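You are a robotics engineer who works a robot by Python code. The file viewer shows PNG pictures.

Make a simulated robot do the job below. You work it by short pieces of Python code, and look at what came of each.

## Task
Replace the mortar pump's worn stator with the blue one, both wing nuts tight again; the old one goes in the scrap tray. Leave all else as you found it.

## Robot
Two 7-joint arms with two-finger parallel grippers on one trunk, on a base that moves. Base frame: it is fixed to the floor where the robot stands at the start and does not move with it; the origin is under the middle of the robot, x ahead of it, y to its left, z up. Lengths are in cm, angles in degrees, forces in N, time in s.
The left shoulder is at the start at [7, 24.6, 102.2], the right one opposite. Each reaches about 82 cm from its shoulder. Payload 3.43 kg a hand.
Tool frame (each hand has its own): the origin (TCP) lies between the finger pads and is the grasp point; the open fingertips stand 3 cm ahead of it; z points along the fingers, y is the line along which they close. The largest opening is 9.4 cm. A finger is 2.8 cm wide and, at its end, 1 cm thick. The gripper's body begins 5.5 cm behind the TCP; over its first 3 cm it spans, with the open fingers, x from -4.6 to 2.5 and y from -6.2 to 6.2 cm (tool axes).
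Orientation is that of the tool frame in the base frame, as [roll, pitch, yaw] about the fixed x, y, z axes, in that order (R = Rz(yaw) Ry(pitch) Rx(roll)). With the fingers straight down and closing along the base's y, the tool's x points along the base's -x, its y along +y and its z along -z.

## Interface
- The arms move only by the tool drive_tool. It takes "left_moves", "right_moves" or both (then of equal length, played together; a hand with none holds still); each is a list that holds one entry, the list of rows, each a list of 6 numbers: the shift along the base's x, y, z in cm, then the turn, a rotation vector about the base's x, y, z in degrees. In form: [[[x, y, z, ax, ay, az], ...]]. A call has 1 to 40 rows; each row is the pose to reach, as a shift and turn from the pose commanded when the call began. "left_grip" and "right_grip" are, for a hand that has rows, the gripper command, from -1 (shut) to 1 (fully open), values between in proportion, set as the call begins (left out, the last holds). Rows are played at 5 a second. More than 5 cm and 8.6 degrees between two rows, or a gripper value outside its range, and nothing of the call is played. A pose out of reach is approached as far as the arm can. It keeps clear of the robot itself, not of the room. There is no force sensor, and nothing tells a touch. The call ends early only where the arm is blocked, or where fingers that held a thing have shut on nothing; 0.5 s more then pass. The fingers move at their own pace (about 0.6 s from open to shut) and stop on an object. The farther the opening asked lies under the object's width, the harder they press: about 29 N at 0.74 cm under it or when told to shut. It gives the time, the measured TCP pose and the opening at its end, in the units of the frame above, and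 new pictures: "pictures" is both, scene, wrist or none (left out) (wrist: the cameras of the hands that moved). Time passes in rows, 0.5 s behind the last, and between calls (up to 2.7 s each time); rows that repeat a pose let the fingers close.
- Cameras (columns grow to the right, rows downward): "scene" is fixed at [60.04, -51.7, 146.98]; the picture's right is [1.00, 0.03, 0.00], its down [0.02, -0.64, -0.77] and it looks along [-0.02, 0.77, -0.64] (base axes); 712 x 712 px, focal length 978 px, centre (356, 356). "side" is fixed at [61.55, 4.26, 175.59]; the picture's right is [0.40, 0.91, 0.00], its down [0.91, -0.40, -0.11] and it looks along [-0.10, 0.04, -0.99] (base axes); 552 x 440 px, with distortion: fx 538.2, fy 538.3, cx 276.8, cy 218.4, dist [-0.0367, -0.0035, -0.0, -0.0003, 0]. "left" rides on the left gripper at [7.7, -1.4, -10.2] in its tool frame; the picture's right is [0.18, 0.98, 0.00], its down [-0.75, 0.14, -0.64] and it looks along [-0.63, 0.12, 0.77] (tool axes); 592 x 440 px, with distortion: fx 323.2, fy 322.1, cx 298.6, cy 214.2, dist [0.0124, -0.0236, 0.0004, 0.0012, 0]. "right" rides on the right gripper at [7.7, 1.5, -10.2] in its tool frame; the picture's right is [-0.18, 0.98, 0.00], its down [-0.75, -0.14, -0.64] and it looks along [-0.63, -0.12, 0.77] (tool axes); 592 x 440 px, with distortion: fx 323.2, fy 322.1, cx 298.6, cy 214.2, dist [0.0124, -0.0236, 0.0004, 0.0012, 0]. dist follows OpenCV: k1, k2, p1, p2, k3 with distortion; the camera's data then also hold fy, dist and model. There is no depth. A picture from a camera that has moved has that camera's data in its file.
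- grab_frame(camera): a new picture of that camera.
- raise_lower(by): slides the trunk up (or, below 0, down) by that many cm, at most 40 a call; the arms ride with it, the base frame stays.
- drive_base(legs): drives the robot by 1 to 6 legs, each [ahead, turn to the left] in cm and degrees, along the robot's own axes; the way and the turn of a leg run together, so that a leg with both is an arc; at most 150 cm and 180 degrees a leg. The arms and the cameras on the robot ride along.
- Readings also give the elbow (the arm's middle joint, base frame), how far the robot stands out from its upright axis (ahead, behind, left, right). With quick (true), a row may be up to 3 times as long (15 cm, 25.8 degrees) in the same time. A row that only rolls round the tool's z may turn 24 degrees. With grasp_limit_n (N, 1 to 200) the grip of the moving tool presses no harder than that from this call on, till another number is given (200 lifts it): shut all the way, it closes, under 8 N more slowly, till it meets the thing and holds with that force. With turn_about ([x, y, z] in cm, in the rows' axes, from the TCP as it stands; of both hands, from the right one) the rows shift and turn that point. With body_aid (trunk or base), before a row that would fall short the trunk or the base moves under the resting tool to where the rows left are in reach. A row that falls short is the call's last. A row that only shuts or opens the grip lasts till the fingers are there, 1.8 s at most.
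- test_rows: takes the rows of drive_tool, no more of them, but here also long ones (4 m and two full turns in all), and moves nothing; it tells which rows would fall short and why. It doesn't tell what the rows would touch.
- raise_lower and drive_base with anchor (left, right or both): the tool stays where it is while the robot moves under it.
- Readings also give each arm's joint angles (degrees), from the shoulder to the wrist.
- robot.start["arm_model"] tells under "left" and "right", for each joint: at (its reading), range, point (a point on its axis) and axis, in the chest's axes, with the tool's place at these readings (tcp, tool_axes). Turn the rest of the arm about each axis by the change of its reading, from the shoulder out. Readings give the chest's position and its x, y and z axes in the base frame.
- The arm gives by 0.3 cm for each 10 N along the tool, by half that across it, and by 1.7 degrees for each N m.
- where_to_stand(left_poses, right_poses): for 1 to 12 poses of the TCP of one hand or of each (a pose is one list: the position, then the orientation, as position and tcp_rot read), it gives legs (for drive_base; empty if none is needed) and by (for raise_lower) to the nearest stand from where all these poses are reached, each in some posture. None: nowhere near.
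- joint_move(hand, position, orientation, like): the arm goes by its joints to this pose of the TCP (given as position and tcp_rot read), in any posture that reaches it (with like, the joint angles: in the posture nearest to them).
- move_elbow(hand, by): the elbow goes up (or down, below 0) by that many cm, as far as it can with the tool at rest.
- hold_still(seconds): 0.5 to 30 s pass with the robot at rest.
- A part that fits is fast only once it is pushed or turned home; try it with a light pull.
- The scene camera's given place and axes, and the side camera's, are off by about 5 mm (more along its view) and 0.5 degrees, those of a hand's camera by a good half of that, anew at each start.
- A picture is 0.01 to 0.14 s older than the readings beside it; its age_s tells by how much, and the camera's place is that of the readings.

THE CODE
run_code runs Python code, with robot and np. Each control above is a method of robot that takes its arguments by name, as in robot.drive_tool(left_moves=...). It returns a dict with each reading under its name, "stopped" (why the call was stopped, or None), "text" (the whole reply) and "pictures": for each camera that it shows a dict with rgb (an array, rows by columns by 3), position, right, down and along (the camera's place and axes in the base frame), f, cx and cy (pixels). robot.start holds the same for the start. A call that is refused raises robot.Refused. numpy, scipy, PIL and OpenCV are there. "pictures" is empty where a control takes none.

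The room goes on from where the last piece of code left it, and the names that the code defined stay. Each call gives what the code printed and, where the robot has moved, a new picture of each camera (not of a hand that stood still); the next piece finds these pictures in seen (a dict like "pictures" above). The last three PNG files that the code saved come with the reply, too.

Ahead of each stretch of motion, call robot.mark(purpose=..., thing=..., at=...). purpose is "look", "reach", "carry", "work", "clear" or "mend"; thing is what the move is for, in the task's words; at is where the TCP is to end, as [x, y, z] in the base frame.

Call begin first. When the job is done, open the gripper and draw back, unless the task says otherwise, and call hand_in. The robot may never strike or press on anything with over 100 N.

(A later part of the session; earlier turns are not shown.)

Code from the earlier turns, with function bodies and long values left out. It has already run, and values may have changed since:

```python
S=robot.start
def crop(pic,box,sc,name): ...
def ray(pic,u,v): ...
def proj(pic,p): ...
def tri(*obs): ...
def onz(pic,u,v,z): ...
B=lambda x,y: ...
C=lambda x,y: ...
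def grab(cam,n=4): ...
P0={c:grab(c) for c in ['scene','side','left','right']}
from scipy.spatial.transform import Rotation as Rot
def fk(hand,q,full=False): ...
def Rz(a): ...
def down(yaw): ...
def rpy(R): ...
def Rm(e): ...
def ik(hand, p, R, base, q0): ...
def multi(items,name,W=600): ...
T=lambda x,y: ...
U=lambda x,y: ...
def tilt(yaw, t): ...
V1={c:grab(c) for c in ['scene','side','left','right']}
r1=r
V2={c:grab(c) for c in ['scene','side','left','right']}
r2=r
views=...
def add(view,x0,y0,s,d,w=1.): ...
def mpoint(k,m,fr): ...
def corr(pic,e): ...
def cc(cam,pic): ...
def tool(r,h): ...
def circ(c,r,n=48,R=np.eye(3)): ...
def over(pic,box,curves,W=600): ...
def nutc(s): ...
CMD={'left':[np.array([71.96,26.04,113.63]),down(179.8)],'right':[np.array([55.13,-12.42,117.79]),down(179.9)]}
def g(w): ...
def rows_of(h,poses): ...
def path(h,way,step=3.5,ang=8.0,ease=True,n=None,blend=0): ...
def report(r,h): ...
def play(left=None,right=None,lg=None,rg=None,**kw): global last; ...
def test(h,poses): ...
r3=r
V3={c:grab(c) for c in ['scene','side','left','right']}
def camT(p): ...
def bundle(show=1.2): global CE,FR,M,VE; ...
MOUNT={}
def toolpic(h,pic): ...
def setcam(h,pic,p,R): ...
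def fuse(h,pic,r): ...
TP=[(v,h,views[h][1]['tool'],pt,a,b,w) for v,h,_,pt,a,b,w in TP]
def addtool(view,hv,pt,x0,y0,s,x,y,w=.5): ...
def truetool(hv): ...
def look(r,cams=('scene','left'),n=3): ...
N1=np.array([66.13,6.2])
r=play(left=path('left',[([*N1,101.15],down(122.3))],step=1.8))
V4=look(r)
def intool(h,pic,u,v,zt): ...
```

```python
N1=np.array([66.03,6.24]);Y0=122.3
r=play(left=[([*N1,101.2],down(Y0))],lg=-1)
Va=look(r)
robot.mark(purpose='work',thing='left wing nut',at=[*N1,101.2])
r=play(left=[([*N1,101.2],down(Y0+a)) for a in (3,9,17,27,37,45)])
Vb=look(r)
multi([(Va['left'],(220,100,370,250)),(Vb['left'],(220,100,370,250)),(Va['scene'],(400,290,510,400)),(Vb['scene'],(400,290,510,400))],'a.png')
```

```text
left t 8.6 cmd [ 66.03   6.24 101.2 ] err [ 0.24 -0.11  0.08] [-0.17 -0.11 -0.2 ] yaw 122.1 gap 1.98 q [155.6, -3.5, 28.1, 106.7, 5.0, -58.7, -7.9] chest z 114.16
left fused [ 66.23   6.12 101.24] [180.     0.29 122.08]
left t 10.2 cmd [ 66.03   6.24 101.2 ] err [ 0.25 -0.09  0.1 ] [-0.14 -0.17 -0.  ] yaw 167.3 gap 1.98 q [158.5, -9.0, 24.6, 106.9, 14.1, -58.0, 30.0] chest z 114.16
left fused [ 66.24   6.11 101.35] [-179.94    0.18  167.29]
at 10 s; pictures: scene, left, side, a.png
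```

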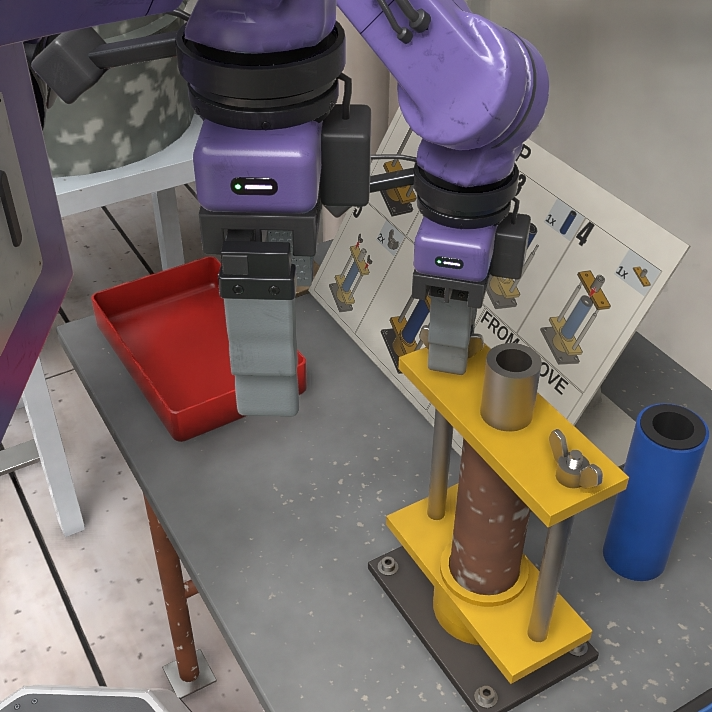

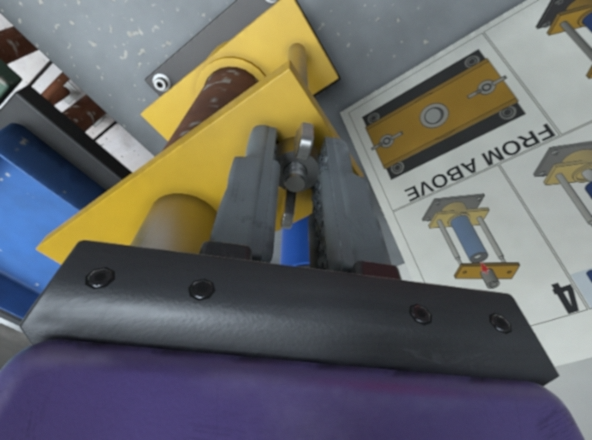

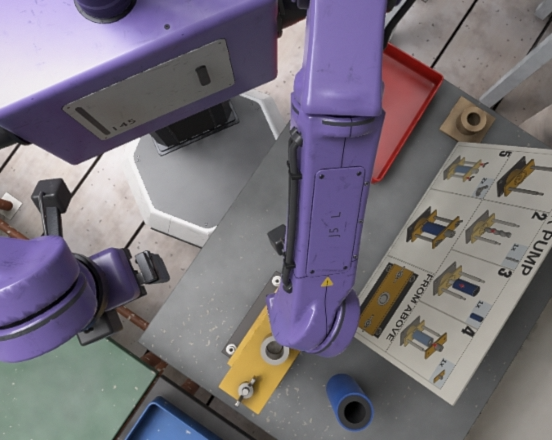

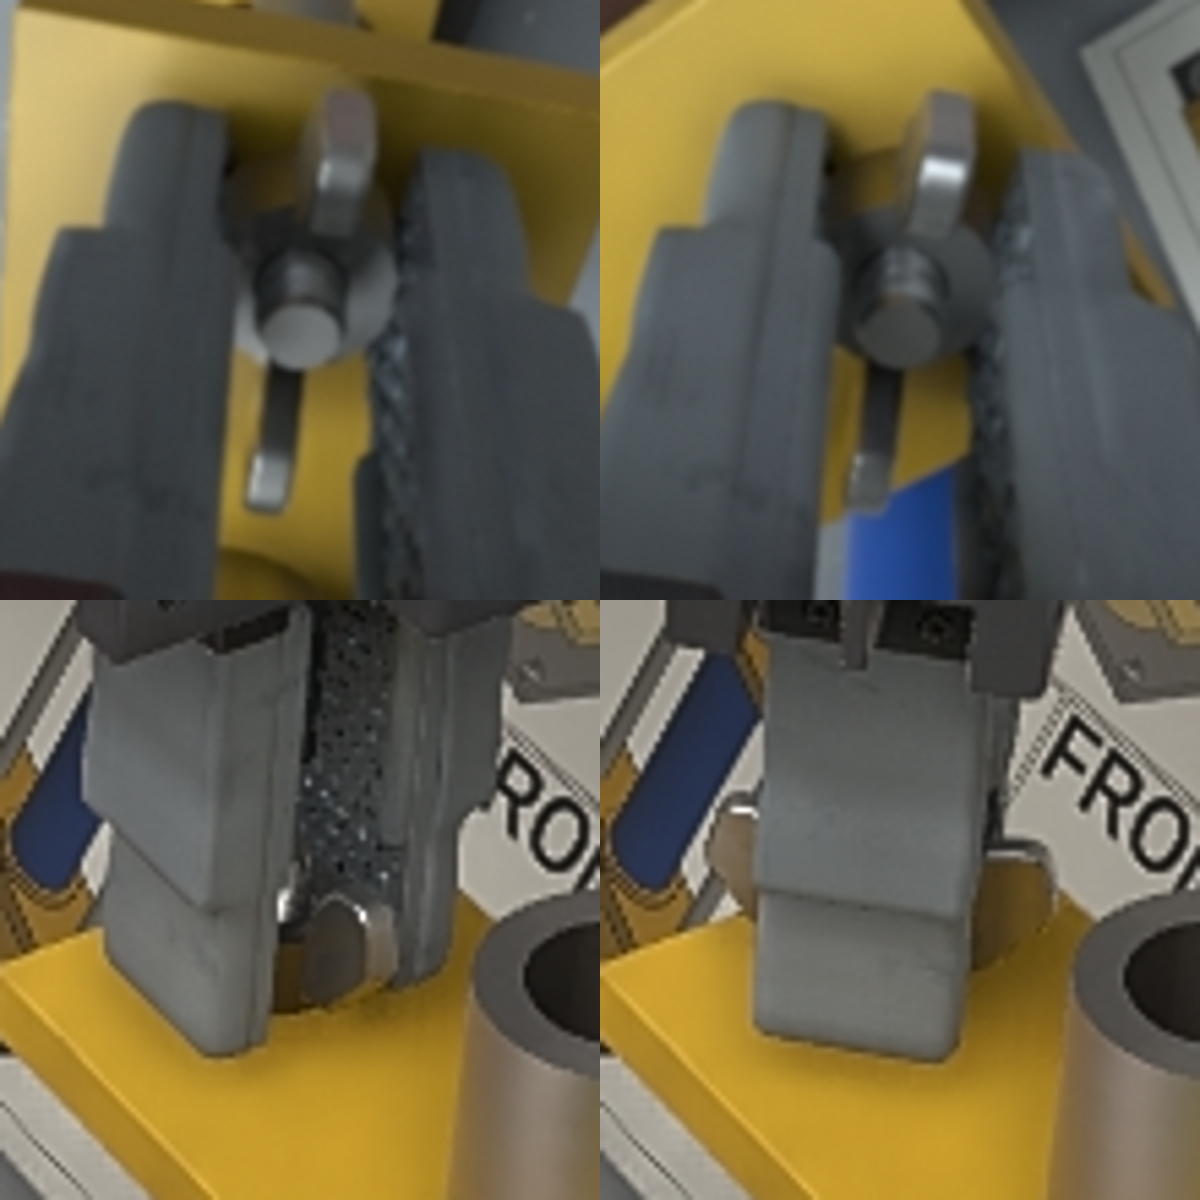

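```python
def roll(h,y0,y1,p=None,rate=20):
    p=CMD[h][0] if p is None else np.array(p,float)
    d=y1-y0;s=np.sign(d)
    if abs(d)<=16: ys=np.linspace(y0,y1,3)[1:]
    else:
        n=int(np.ceil((abs(d)-16)/rate));ys=list(np.linspace(y0+8*s,y1-8*s,n+1))+[y1]
    return [(p,down(y)) for y in ys]
N1=np.array([65.95,6.2])
ps=roll('left',Y0+45,Y0+180,[*N1,101.22]);test('left',ps)
r=play(left=ps);print(r['robot x, y, heading'],r['chest position'],r['chest axes'],r['right_position'])
Vc=look(r)
multi([(Va['left'],(220,100,370,250)),(Vc['left'],(220,100,370,250)),(Va['scene'],(400,290,510,400)),(Vc['scene'],(400,290,510,400))],'a.png')
```

```text
every row is in reach
left t 12.3 cmd [ 65.95   6.2  101.22] err [ 0.2  -0.09  0.15] [ 0.05 -0.08  0.1 ] yaw -57.6 gap 1.98 q [160.7, -14.2, 21.5, 106.7, 22.8, -58.8, 158.9] chest z 114.14
[21.47, -0.22, 0.0] [21.61, -0.1, 114.14] [[1.0, -0.0041, 0.0], [0.0041, 1.0, 0.0004], [0.0, -0.0004, 1.0]] [55.29, -12.42, 117.7]
left fused [ 66.16   6.09 101.32] [-179.97    0.    -57.59]
at 12 s; pictures: scene, left, side, a.png
```

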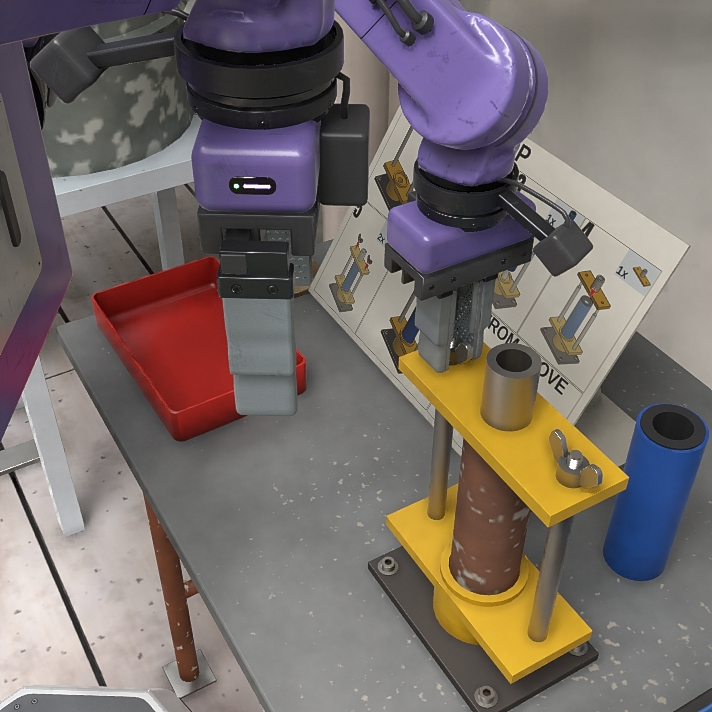

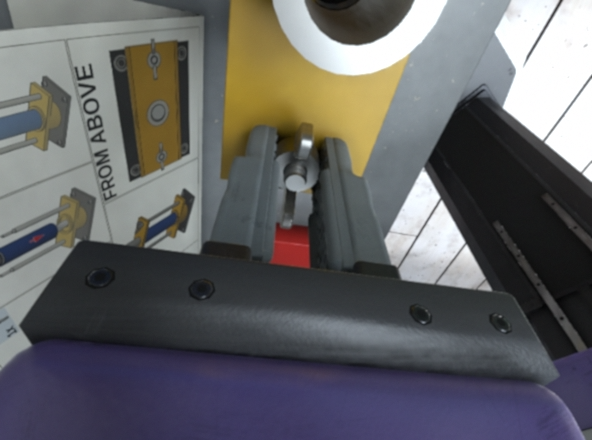

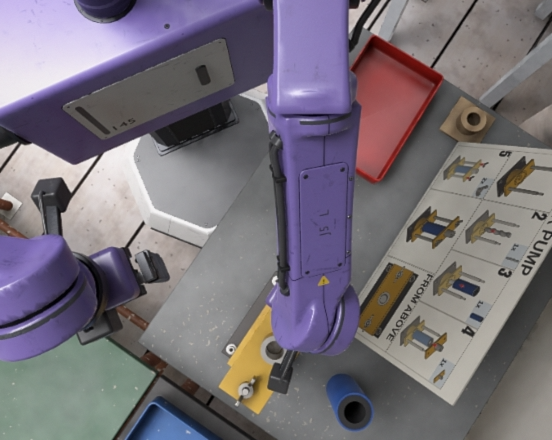

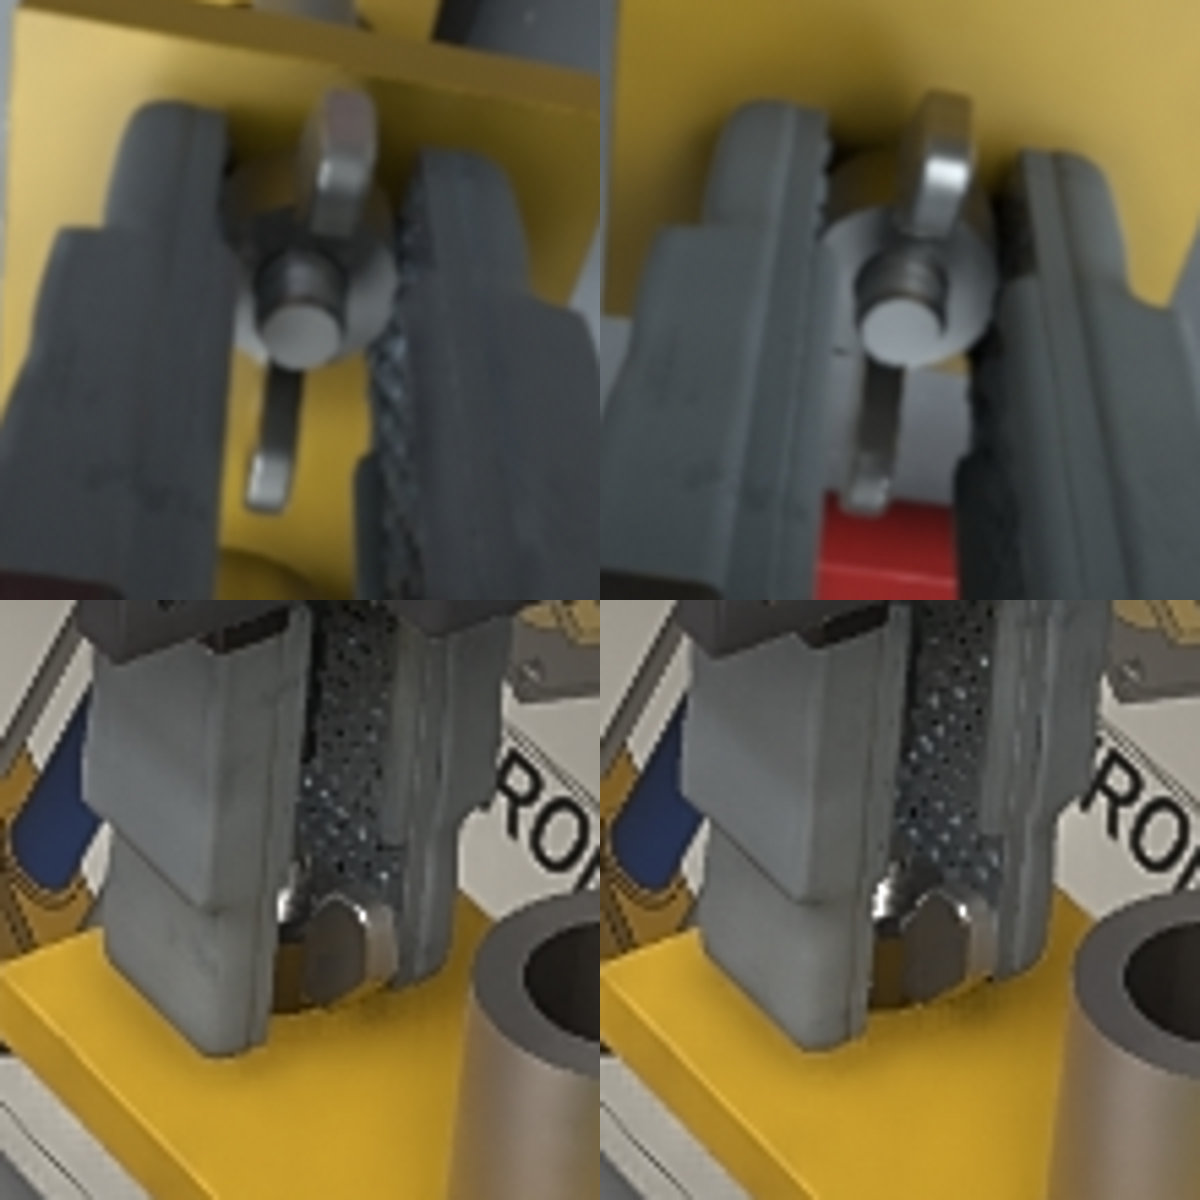

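```python
r=play(left=[([*N1,101.55],down(Y0+180))])
Vd=look(r)
multi([(Vc['left'],(220,100,370,250)),(Vd['left'],(220,100,370,250)),(Vc['scene'],(400,290,510,400)),(Vd['scene'],(400,290,510,400))],'a.png')
```

```text
left t 12.8 cmd [ 65.95   6.2  101.55] err [ 0.2  -0.09 -0.18] [ 0.05 -0.08  0.1 ] yaw -57.6 gap 1.98 q [160.9, -14.3, 21.6, 106.8, 23.0, -58.8, 159.0] chest z 114.12
left fused [ 66.17   6.09 101.32] [-1.7997e+02  1.0000e-02 -5.7580e+01]
at 13 s; pictures: scene, side, a.png
```

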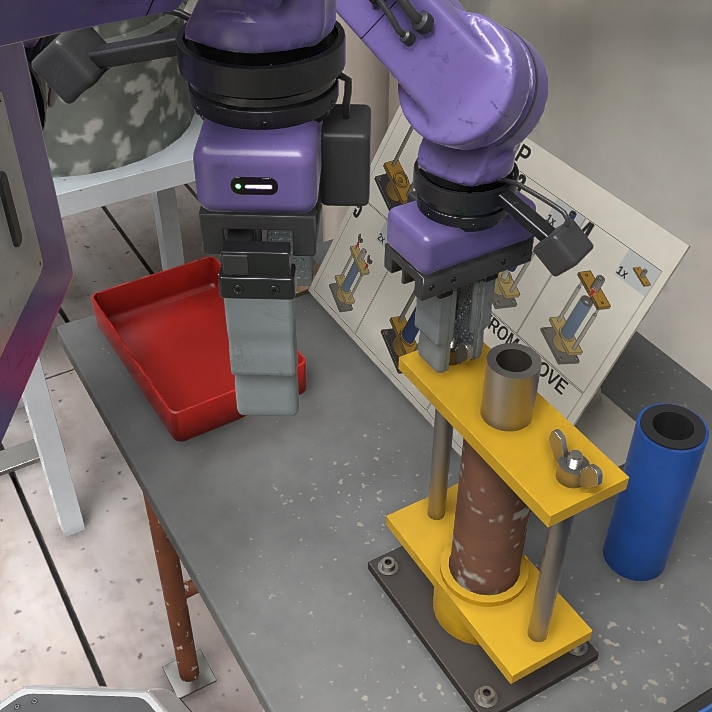

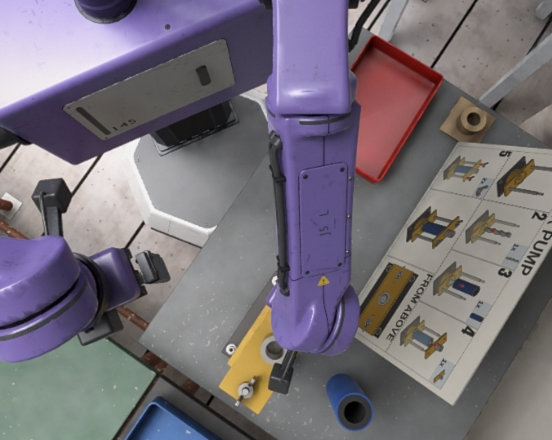

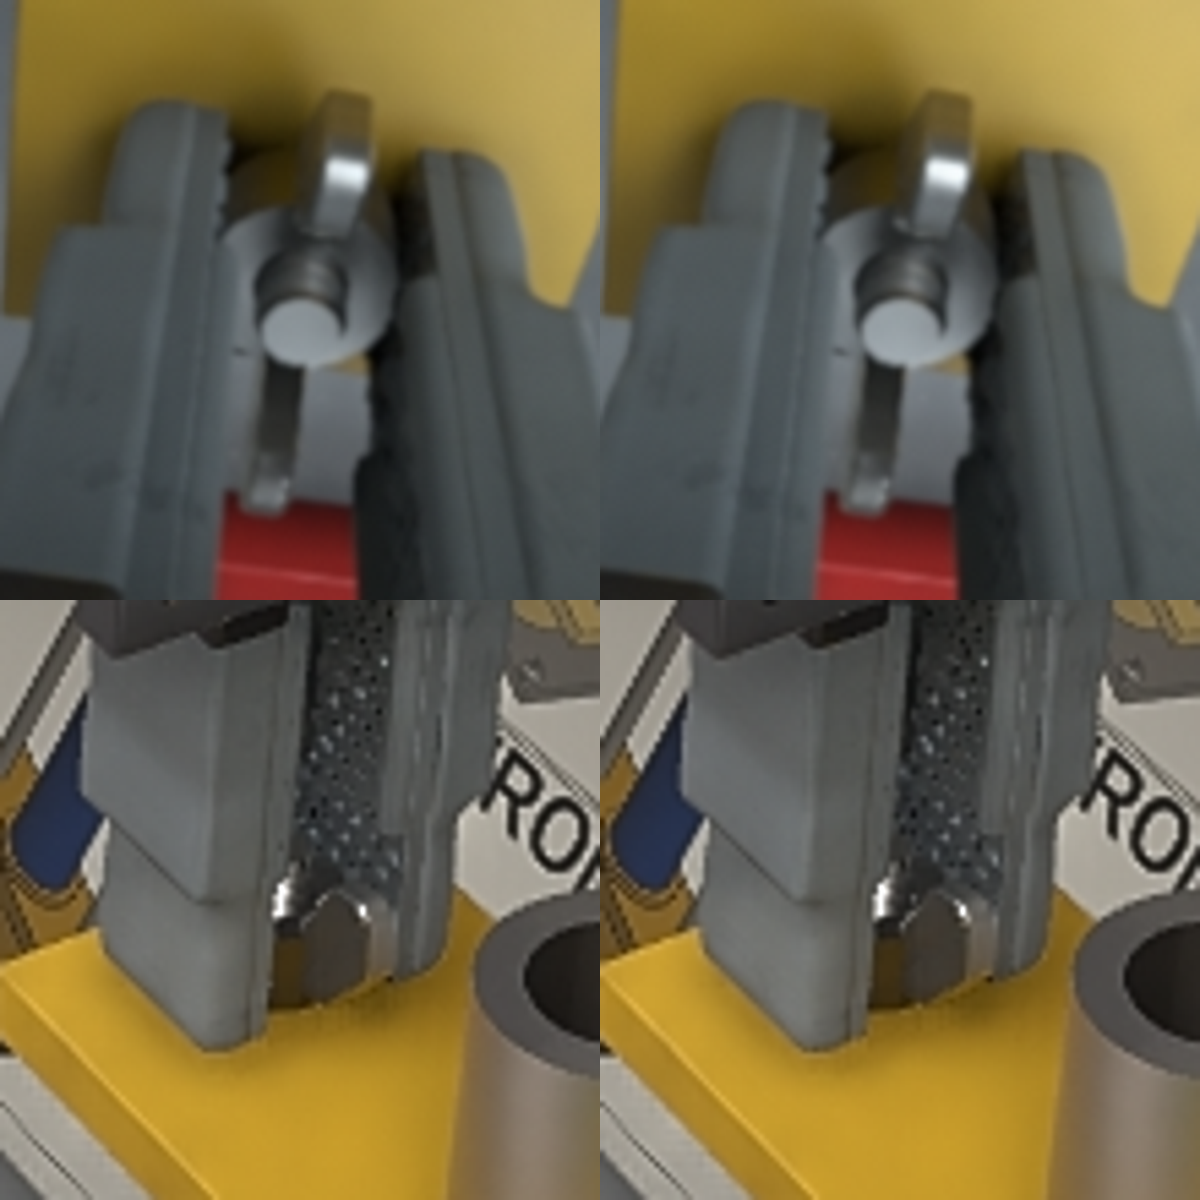

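```python
def here(h): return (CMD[h][0].copy(),CMD[h][1].copy())
def regrip(N,z,y0,y1):
    r=play(left=[here('left')]+roll('left',y0,y1,[*N,z],rate=23.5),lg=g(6.1))
    return r
def unstroke(N,z,y0=Y0,d=180,pull=.33):
    ps=[here('left')]+roll('left',y0,y0+d,[*N,z+.04],rate=21);ps[-1]=(np.array([*N,z+.07+pull]),ps[-1][1])
    return play(left=ps,lg=-1)
r=regrip(N1,101.2,Y0+180,Y0);Va=look(r)
r=unstroke(N1,101.2);Vb=look(r)
multi([(Va['left'],(220,100,370,250)),(Vb['left'],(220,100,370,250)),(Va['scene'],(400,290,510,400)),(Vb['scene'],(400,290,510,400))],'a.png')
```

```text
left t 15.6 cmd [ 65.95   6.2  101.2 ] err [0.13 0.08 0.08] [-0.19  0.12 -0.  ] yaw 122.3 gap 6.15 q [135.2, 21.1, 51.5, 106.7, -29.6, -76.9, 26.3] chest z 114.0
left fused [ 66.11   6.19 101.21] [-1.7980e+02  1.1000e-01  1.2234e+02]
left t 18.8 cmd [ 65.95   6.2  101.6 ] err [ 0.33 -0.11 -0.2 ] [-0.05  0.08  0.2 ] yaw -57.5 gap 1.99 q [161.2, -14.9, 21.3, 106.8, 24.0, -58.9, 158.2] chest z 114.01
left fused [ 66.28   6.09 101.37] [ 1.7994e+02  3.0000e-02 -5.7540e+01]
at 19 s; pictures: scene, side, a.png
```

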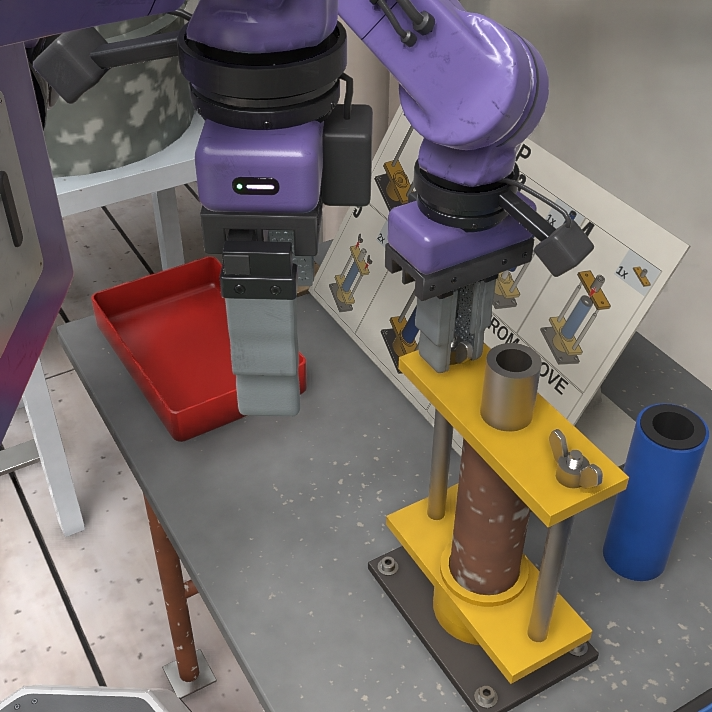

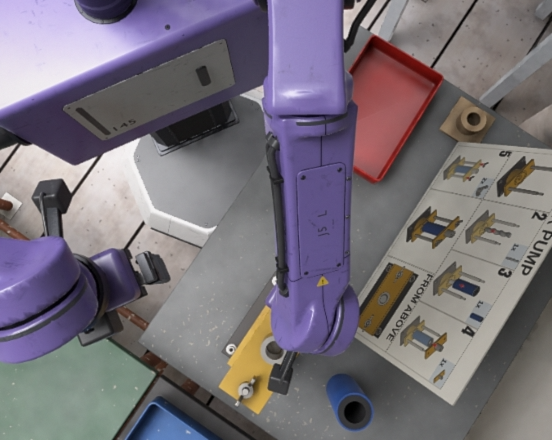

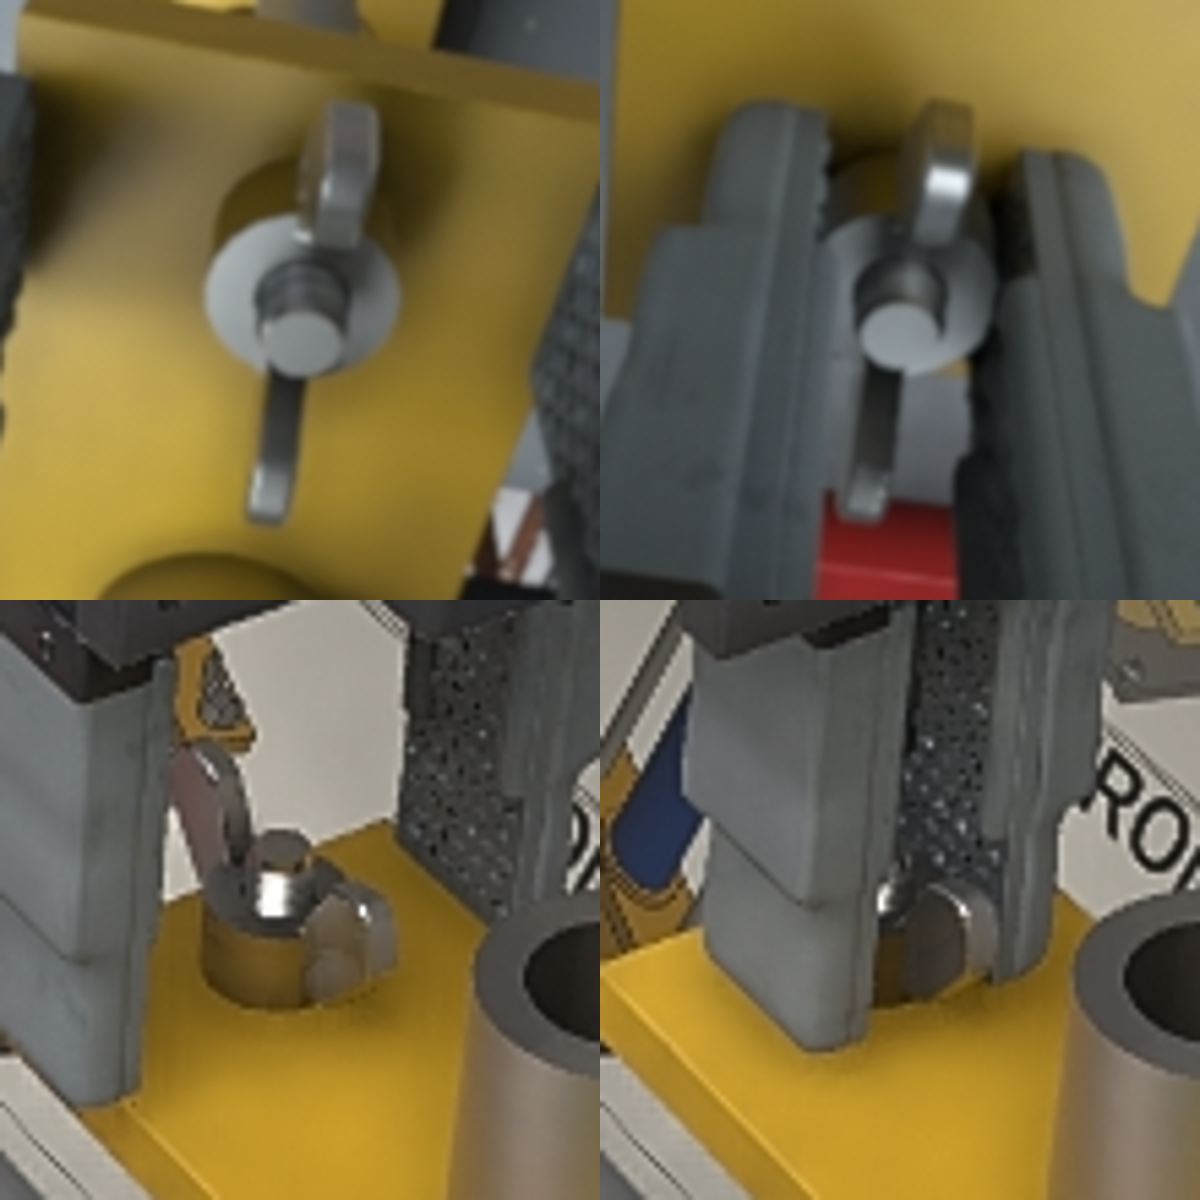

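```python
k=2
for _ in range(2):
    z=101.15+.07*k
    r=regrip(N1,z,Y0+180,Y0);Va=look(r)
    r=unstroke(N1,z);Vb=look(r);k+=1
    lag=Vb['left']['tool'][0][2]-CMD['left'][0][2];print('half turns',k,'lag',round(lag,2))
    if lag>-.1: break
multi([(Va['left'],(220,100,370,250)),(Vb['left'],(220,100,370,250)),(Va['scene'],(400,290,510,400)),(Vb['scene'],(400,290,510,400))],'a.png')
```

```text
left t 21.5 cmd [ 65.95   6.2  101.29] err [0.21 0.01 0.15] [-0.14  0.03 -0.3 ] yaw 122.0 gap 6.07 q [135.3, 21.4, 51.8, 106.7, -29.6, -77.3, 26.1] chest z 114.15
left fused [ 66.16   6.2  101.39] [-1.7989e+02  1.3000e-01  1.2199e+02]
left t 24.5 cmd [ 65.95   6.2  101.69] err [ 0.26 -0.07 -0.26] [-0.36  0.01  0.1 ] yaw -57.6 gap 1.99 q [161.3, -14.6, 21.4, 106.9, 23.7, -58.8, 158.3] chest z 114.0
left fused [ 66.21   6.1  101.38] [179.88  -0.22 -57.61]
half turns 3 lag -0.31
left t 27.3 cmd [ 65.95   6.2  101.36] err [ 0.28 -0.04  0.03] [-0.05  0.08 -0.1 ] yaw 122.2 gap 6.14 q [135.0, 21.4, 51.9, 106.8, -29.9, -77.4, 26.6] chest z 114.21
left fused [ 66.07   6.15 101.34] [-1.7987e+02  6.0000e-02  1.2220e+02]
left t 30.5 cmd [ 65.95   6.2  101.76] err [ 0.25 -0.14 -0.28] [-0.08 -0.05  0.5 ] yaw -57.2 gap 1.97 q [161.2, -14.7, 21.3, 106.9, 23.9, -58.8, 158.6] chest z 114.21
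left fused [ 66.23   6.03 101.49] [-1.7996e+02 -1.0000e-01 -5.7260e+01]
half turns 4 lag -0.27
at 31 s; pictures: scene, side, a.png
```

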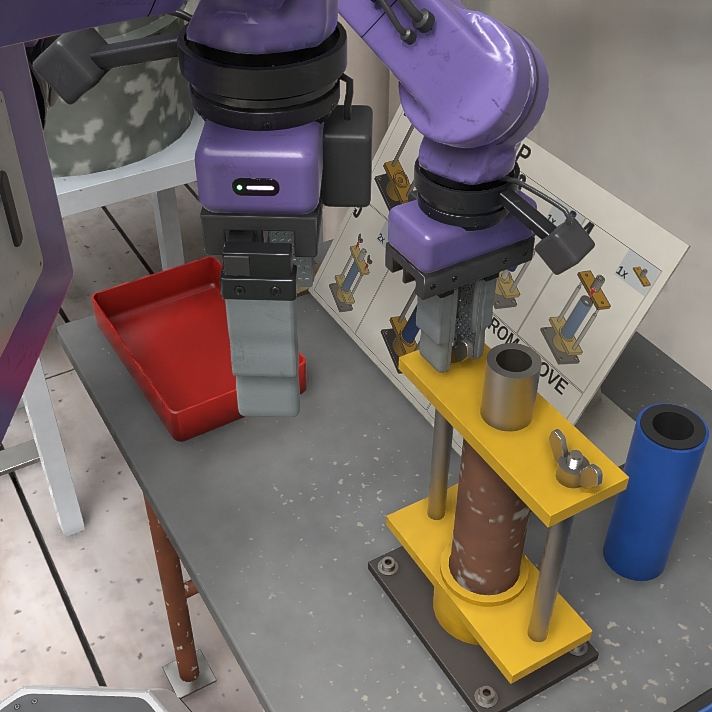

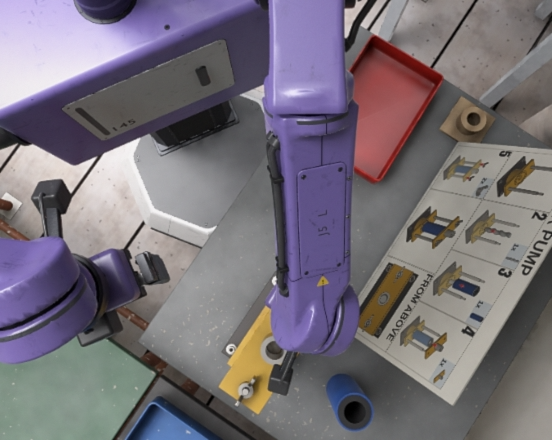

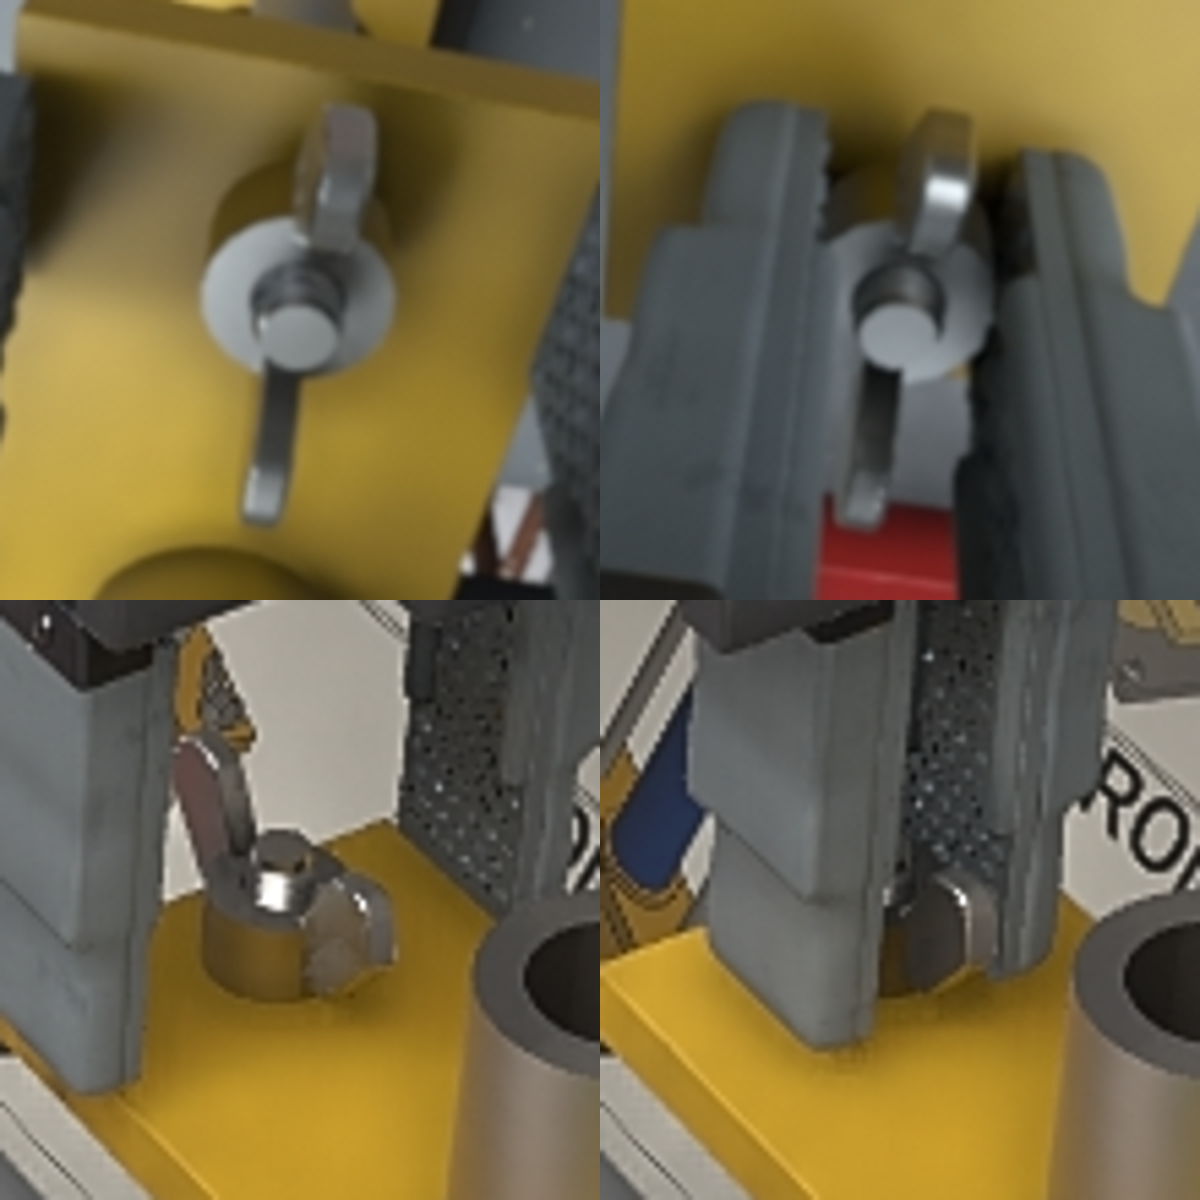

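```python
N1=np.array([65.9,6.17])
for _ in range(3):
    z=101.15+.078*k
    r=regrip(N1,z,Y0+180,Y0);Va=look(r)
    r=unstroke(N1,z);Vb=look(r);k+=1
    lag=Vb['left']['tool'][0][2]-CMD['left'][0][2];print('half turns',k,'lag',round(lag,2))
    if lag>-.12: break
multi([(Va['left'],(220,100,370,250)),(Vb['left'],(220,100,370,250)),(Va['scene'],(400,290,510,400)),(Vb['scene'],(400,290,510,400))],'a.png')
```

```text
left t 33.3 cmd [ 65.9    6.17 101.46] err [ 0.11  0.03 -0.08] [-0.22 -0.02 -0.1 ] yaw 122.2 gap 6.14 q [135.6, 21.4, 51.6, 107.0, -29.5, -77.0, 26.2] chest z 114.12
left fused [ 66.02   6.16 101.44] [-179.92    0.22  122.16]
left t 36.4 cmd [ 65.9    6.17 101.86] err [ 0.34 -0.25 -0.29] [-0.2  -0.25  0.2 ] yaw -57.5 gap 1.99 q [161.2, -13.8, 21.9, 107.0, 22.4, -58.5, 159.4] chest z 114.16
left fused [ 66.27   5.96 101.55] [-179.87   -0.28  -57.44]
half turns 5 lag -0.31
left t 39.0 cmd [ 65.9    6.17 101.54] err [0.31 0.08 0.11] [-0.12 -0.19 -0.3 ] yaw 122.0 gap 6.08 q [135.0, 21.7, 52.2, 106.8, -29.8, -77.8, 26.5] chest z 114.1
left fused [ 66.11   6.24 101.61] [1.7999e+02 1.7000e-01 1.2201e+02]
left t 42.3 cmd [ 65.9    6.17 101.94] err [ 0.44 -0.15 -0.36] [-0.22 -0.02  0.6 ] yaw -57.1 gap 2.0 q [161.3, -14.1, 21.7, 106.8, 23.1, -59.0, 159.5] chest z 114.19
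left fused [ 66.34   6.   101.53] [179.96  -0.19 -57.11]
half turns 6 lag -0.41
left t 45.2 cmd [ 65.9    6.17 101.62] err [ 0.27 -0.01  0.15] [-0.28  0.06 -0.  ] yaw 122.3 gap 6.11 q [134.9, 21.7, 52.4, 106.8, -30.0, -77.7, 27.0] chest z 114.26
left fused [ 66.14   6.17 101.68] [-179.88    0.23  122.28]
left t 48.4 cmd [ 65.9    6.17 102.02] err [ 0.3  -0.04 -0.3 ] [-0.31 -0.08  0.2 ] yaw -57.5 gap 1.97 q [161.4, -14.2, 21.6, 106.8, 23.5, -59.2, 158.8] chest z 114.13
left fused [ 66.24   6.04 101.68] [179.91  -0.23 -57.53]
half turns 7 lag -0.33
at 48 s; pictures: scene, side, a.png
```

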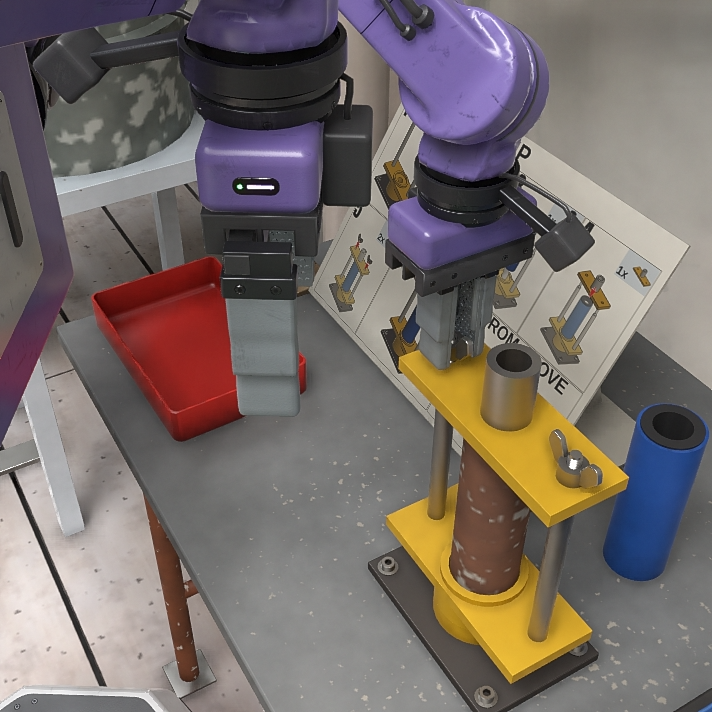

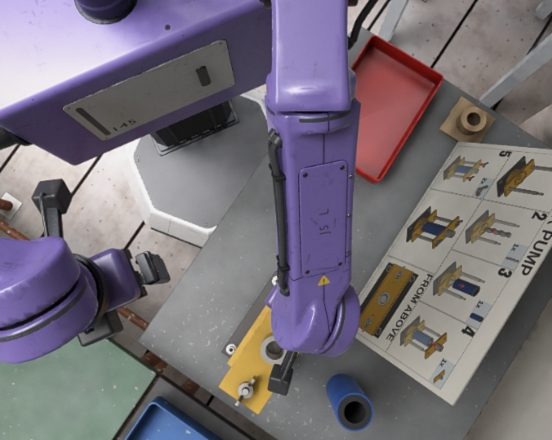

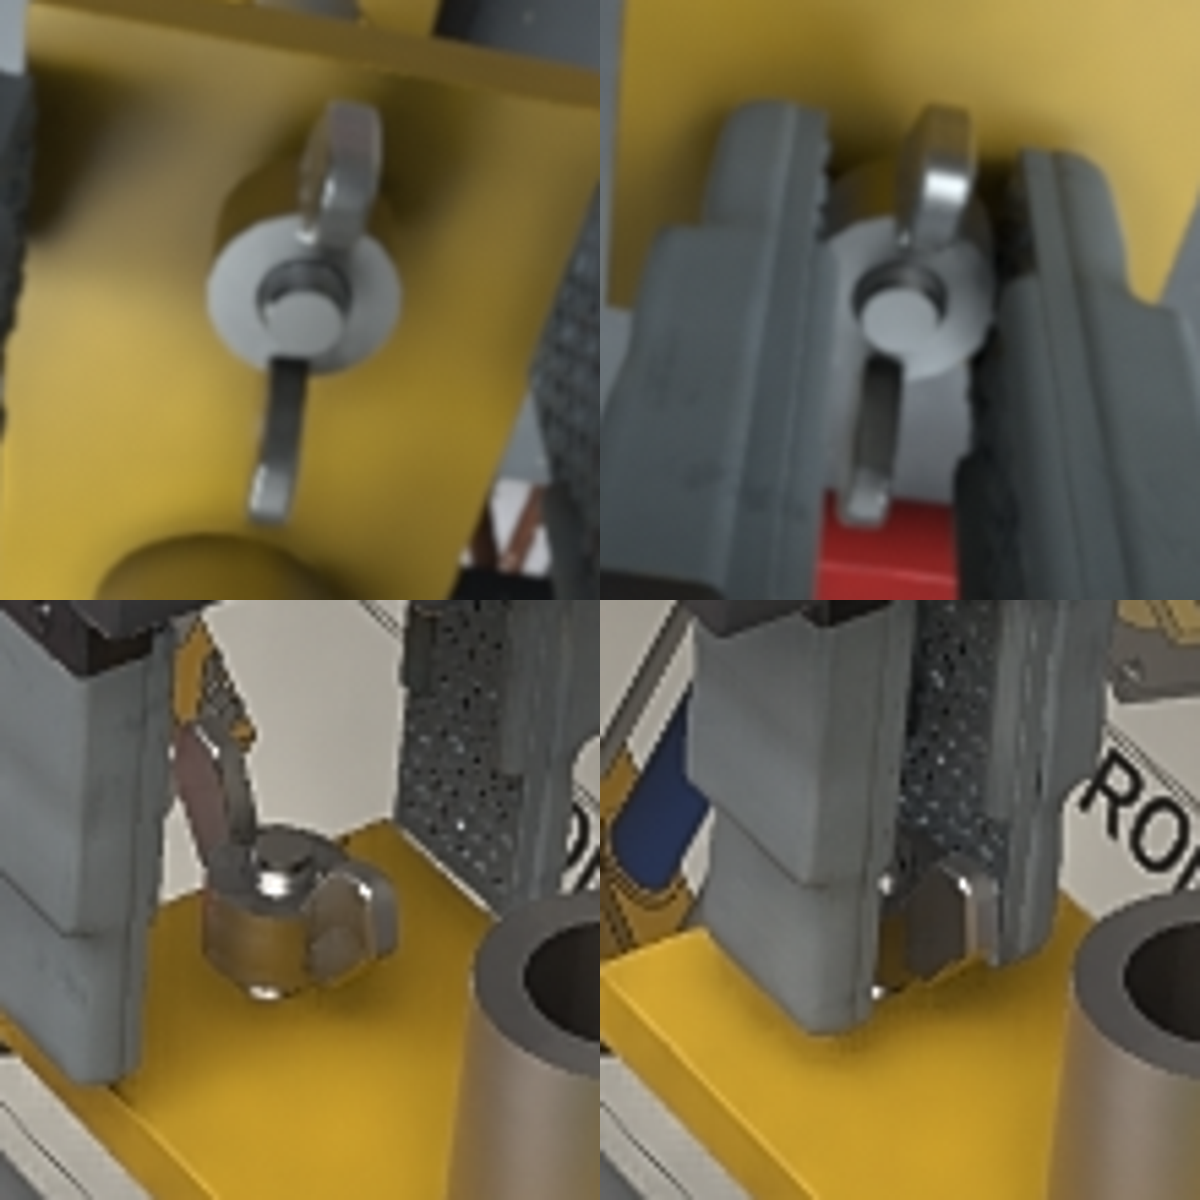

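```python
p=CMD['left'][0]
test('left',[(p,down(Y0+180-a)) for a in range(20,381,20)])
test('left',[(p,down(Y0+180-a)) for a in range(10,381,10)])
test('left',[(p,down(Y0+180+a)) for a in range(5,61,5)])
```

```text
left hand would fall short: row 10, 11, 12, 13, 14, 15, 16, 17 (row 10: the arm would meet the robot's body; short by 0.0 cm and 142.0 degrees; another posture of the arm reaches the last pose; with body_aid the robot looks for a place from which the rows are in reach)
left hand would fall short: row 19, 20, 21, 22, 23, 24, 25, 26, 27, 28, 29, 30, 31, 32, 33, 34 (row 19: the arm would meet the robot's body; short by 0.0 cm and 152.0 degrees; another posture of the arm reaches the last pose; with body_aid the robot looks for a place from which the rows are in reach)
left hand would fall short: row 5, 6, 7, 8, 9, 10, 11, 12 (row 5: the arm would meet the robot's body; short by 0.1 cm and 8.0 degrees; another posture of the arm reaches the last pose; with body_aid the robot looks for a place from which the rows are in reach)
at 48 s; pictures: scene, side
```

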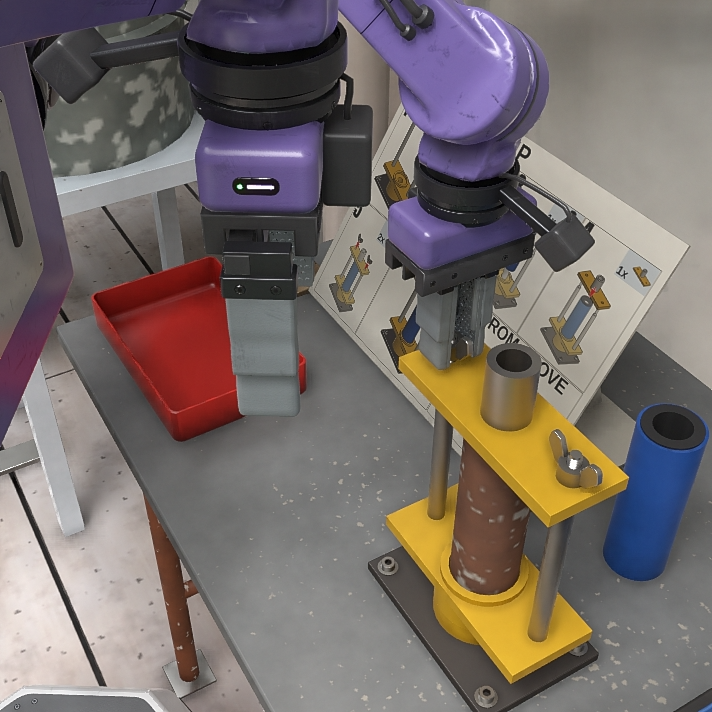

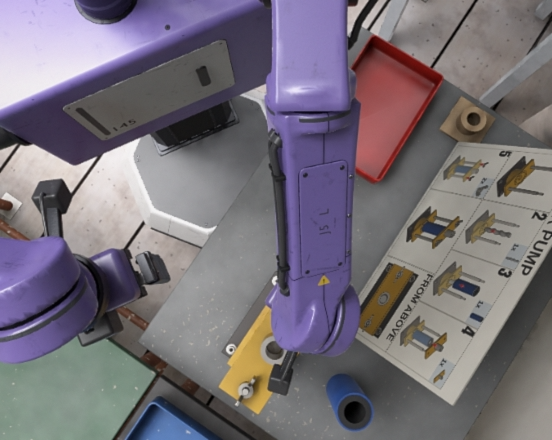

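```python
N1=np.array([65.9,6.17])
for _ in range(3):
    z=101.15+.076*k
    r=regrip(N1,z,Y0+180,Y0);Va=look(r)
    r=unstroke(N1,z);Vb=look(r);k+=1
    lag=Vb['left']['tool'][0][2]-CMD['left'][0][2];print('half turns',k,'lag',round(lag,2))
    if lag>-.14: break
multi([(Va['left'],(220,100,370,250)),(Vb['left'],(220,100,370,250)),(Va['scene'],(400,290,510,400)),(Vb['scene'],(400,290,510,400))],'a.png')
```

```text
left t 51.1 cmd [ 65.9    6.17 101.68] err [ 0.08 -0.07  0.08] [-0.12 -0.19 -0.3 ] yaw 122.0 gap 6.15 q [135.5, 21.5, 52.0, 107.0, -29.6, -77.5, 26.5] chest z 114.22
left fused [ 66.03   6.17 101.69] [179.89   0.2  122.03]
left t 54.1 cmd [ 65.9    6.17 102.08] err [ 0.32 -0.12 -0.17] [-0.28 -0.3   0.2 ] yaw -57.5 gap 2.0 q [161.5, -13.9, 21.8, 107.0, 22.9, -59.0, 159.3] chest z 114.3
left fused [ 66.24   6.01 101.83] [-179.94   -0.38  -57.42]
half turns 8 lag -0.26
left t 57.3 cmd [ 65.9    6.17 101.76] err [ 0.16 -0.05  0.06] [-0.05  0.08  0.1 ] yaw 122.4 gap 6.07 q [135.1, 21.7, 52.6, 106.7, -29.5, -78.5, 27.4] chest z 114.15
left fused [ 66.08   6.12 101.84] [-1.7994e+02  5.0000e-02  1.2242e+02]
left t 60.5 cmd [ 65.9    6.17 102.16] err [ 0.17 -0.05 -0.04] [-0.17 -0.11  0.1 ] yaw -57.6 gap 1.99 q [161.6, -13.5, 21.9, 106.5, 22.8, -60.0, 159.6] chest z 114.17
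left fused [ 66.15   6.08 102.15] [ 1.7994e+02 -1.6000e-01 -5.7620e+01]
half turns 9 lag -0.0
at 61 s; pictures: scene, left, side, a.png
```

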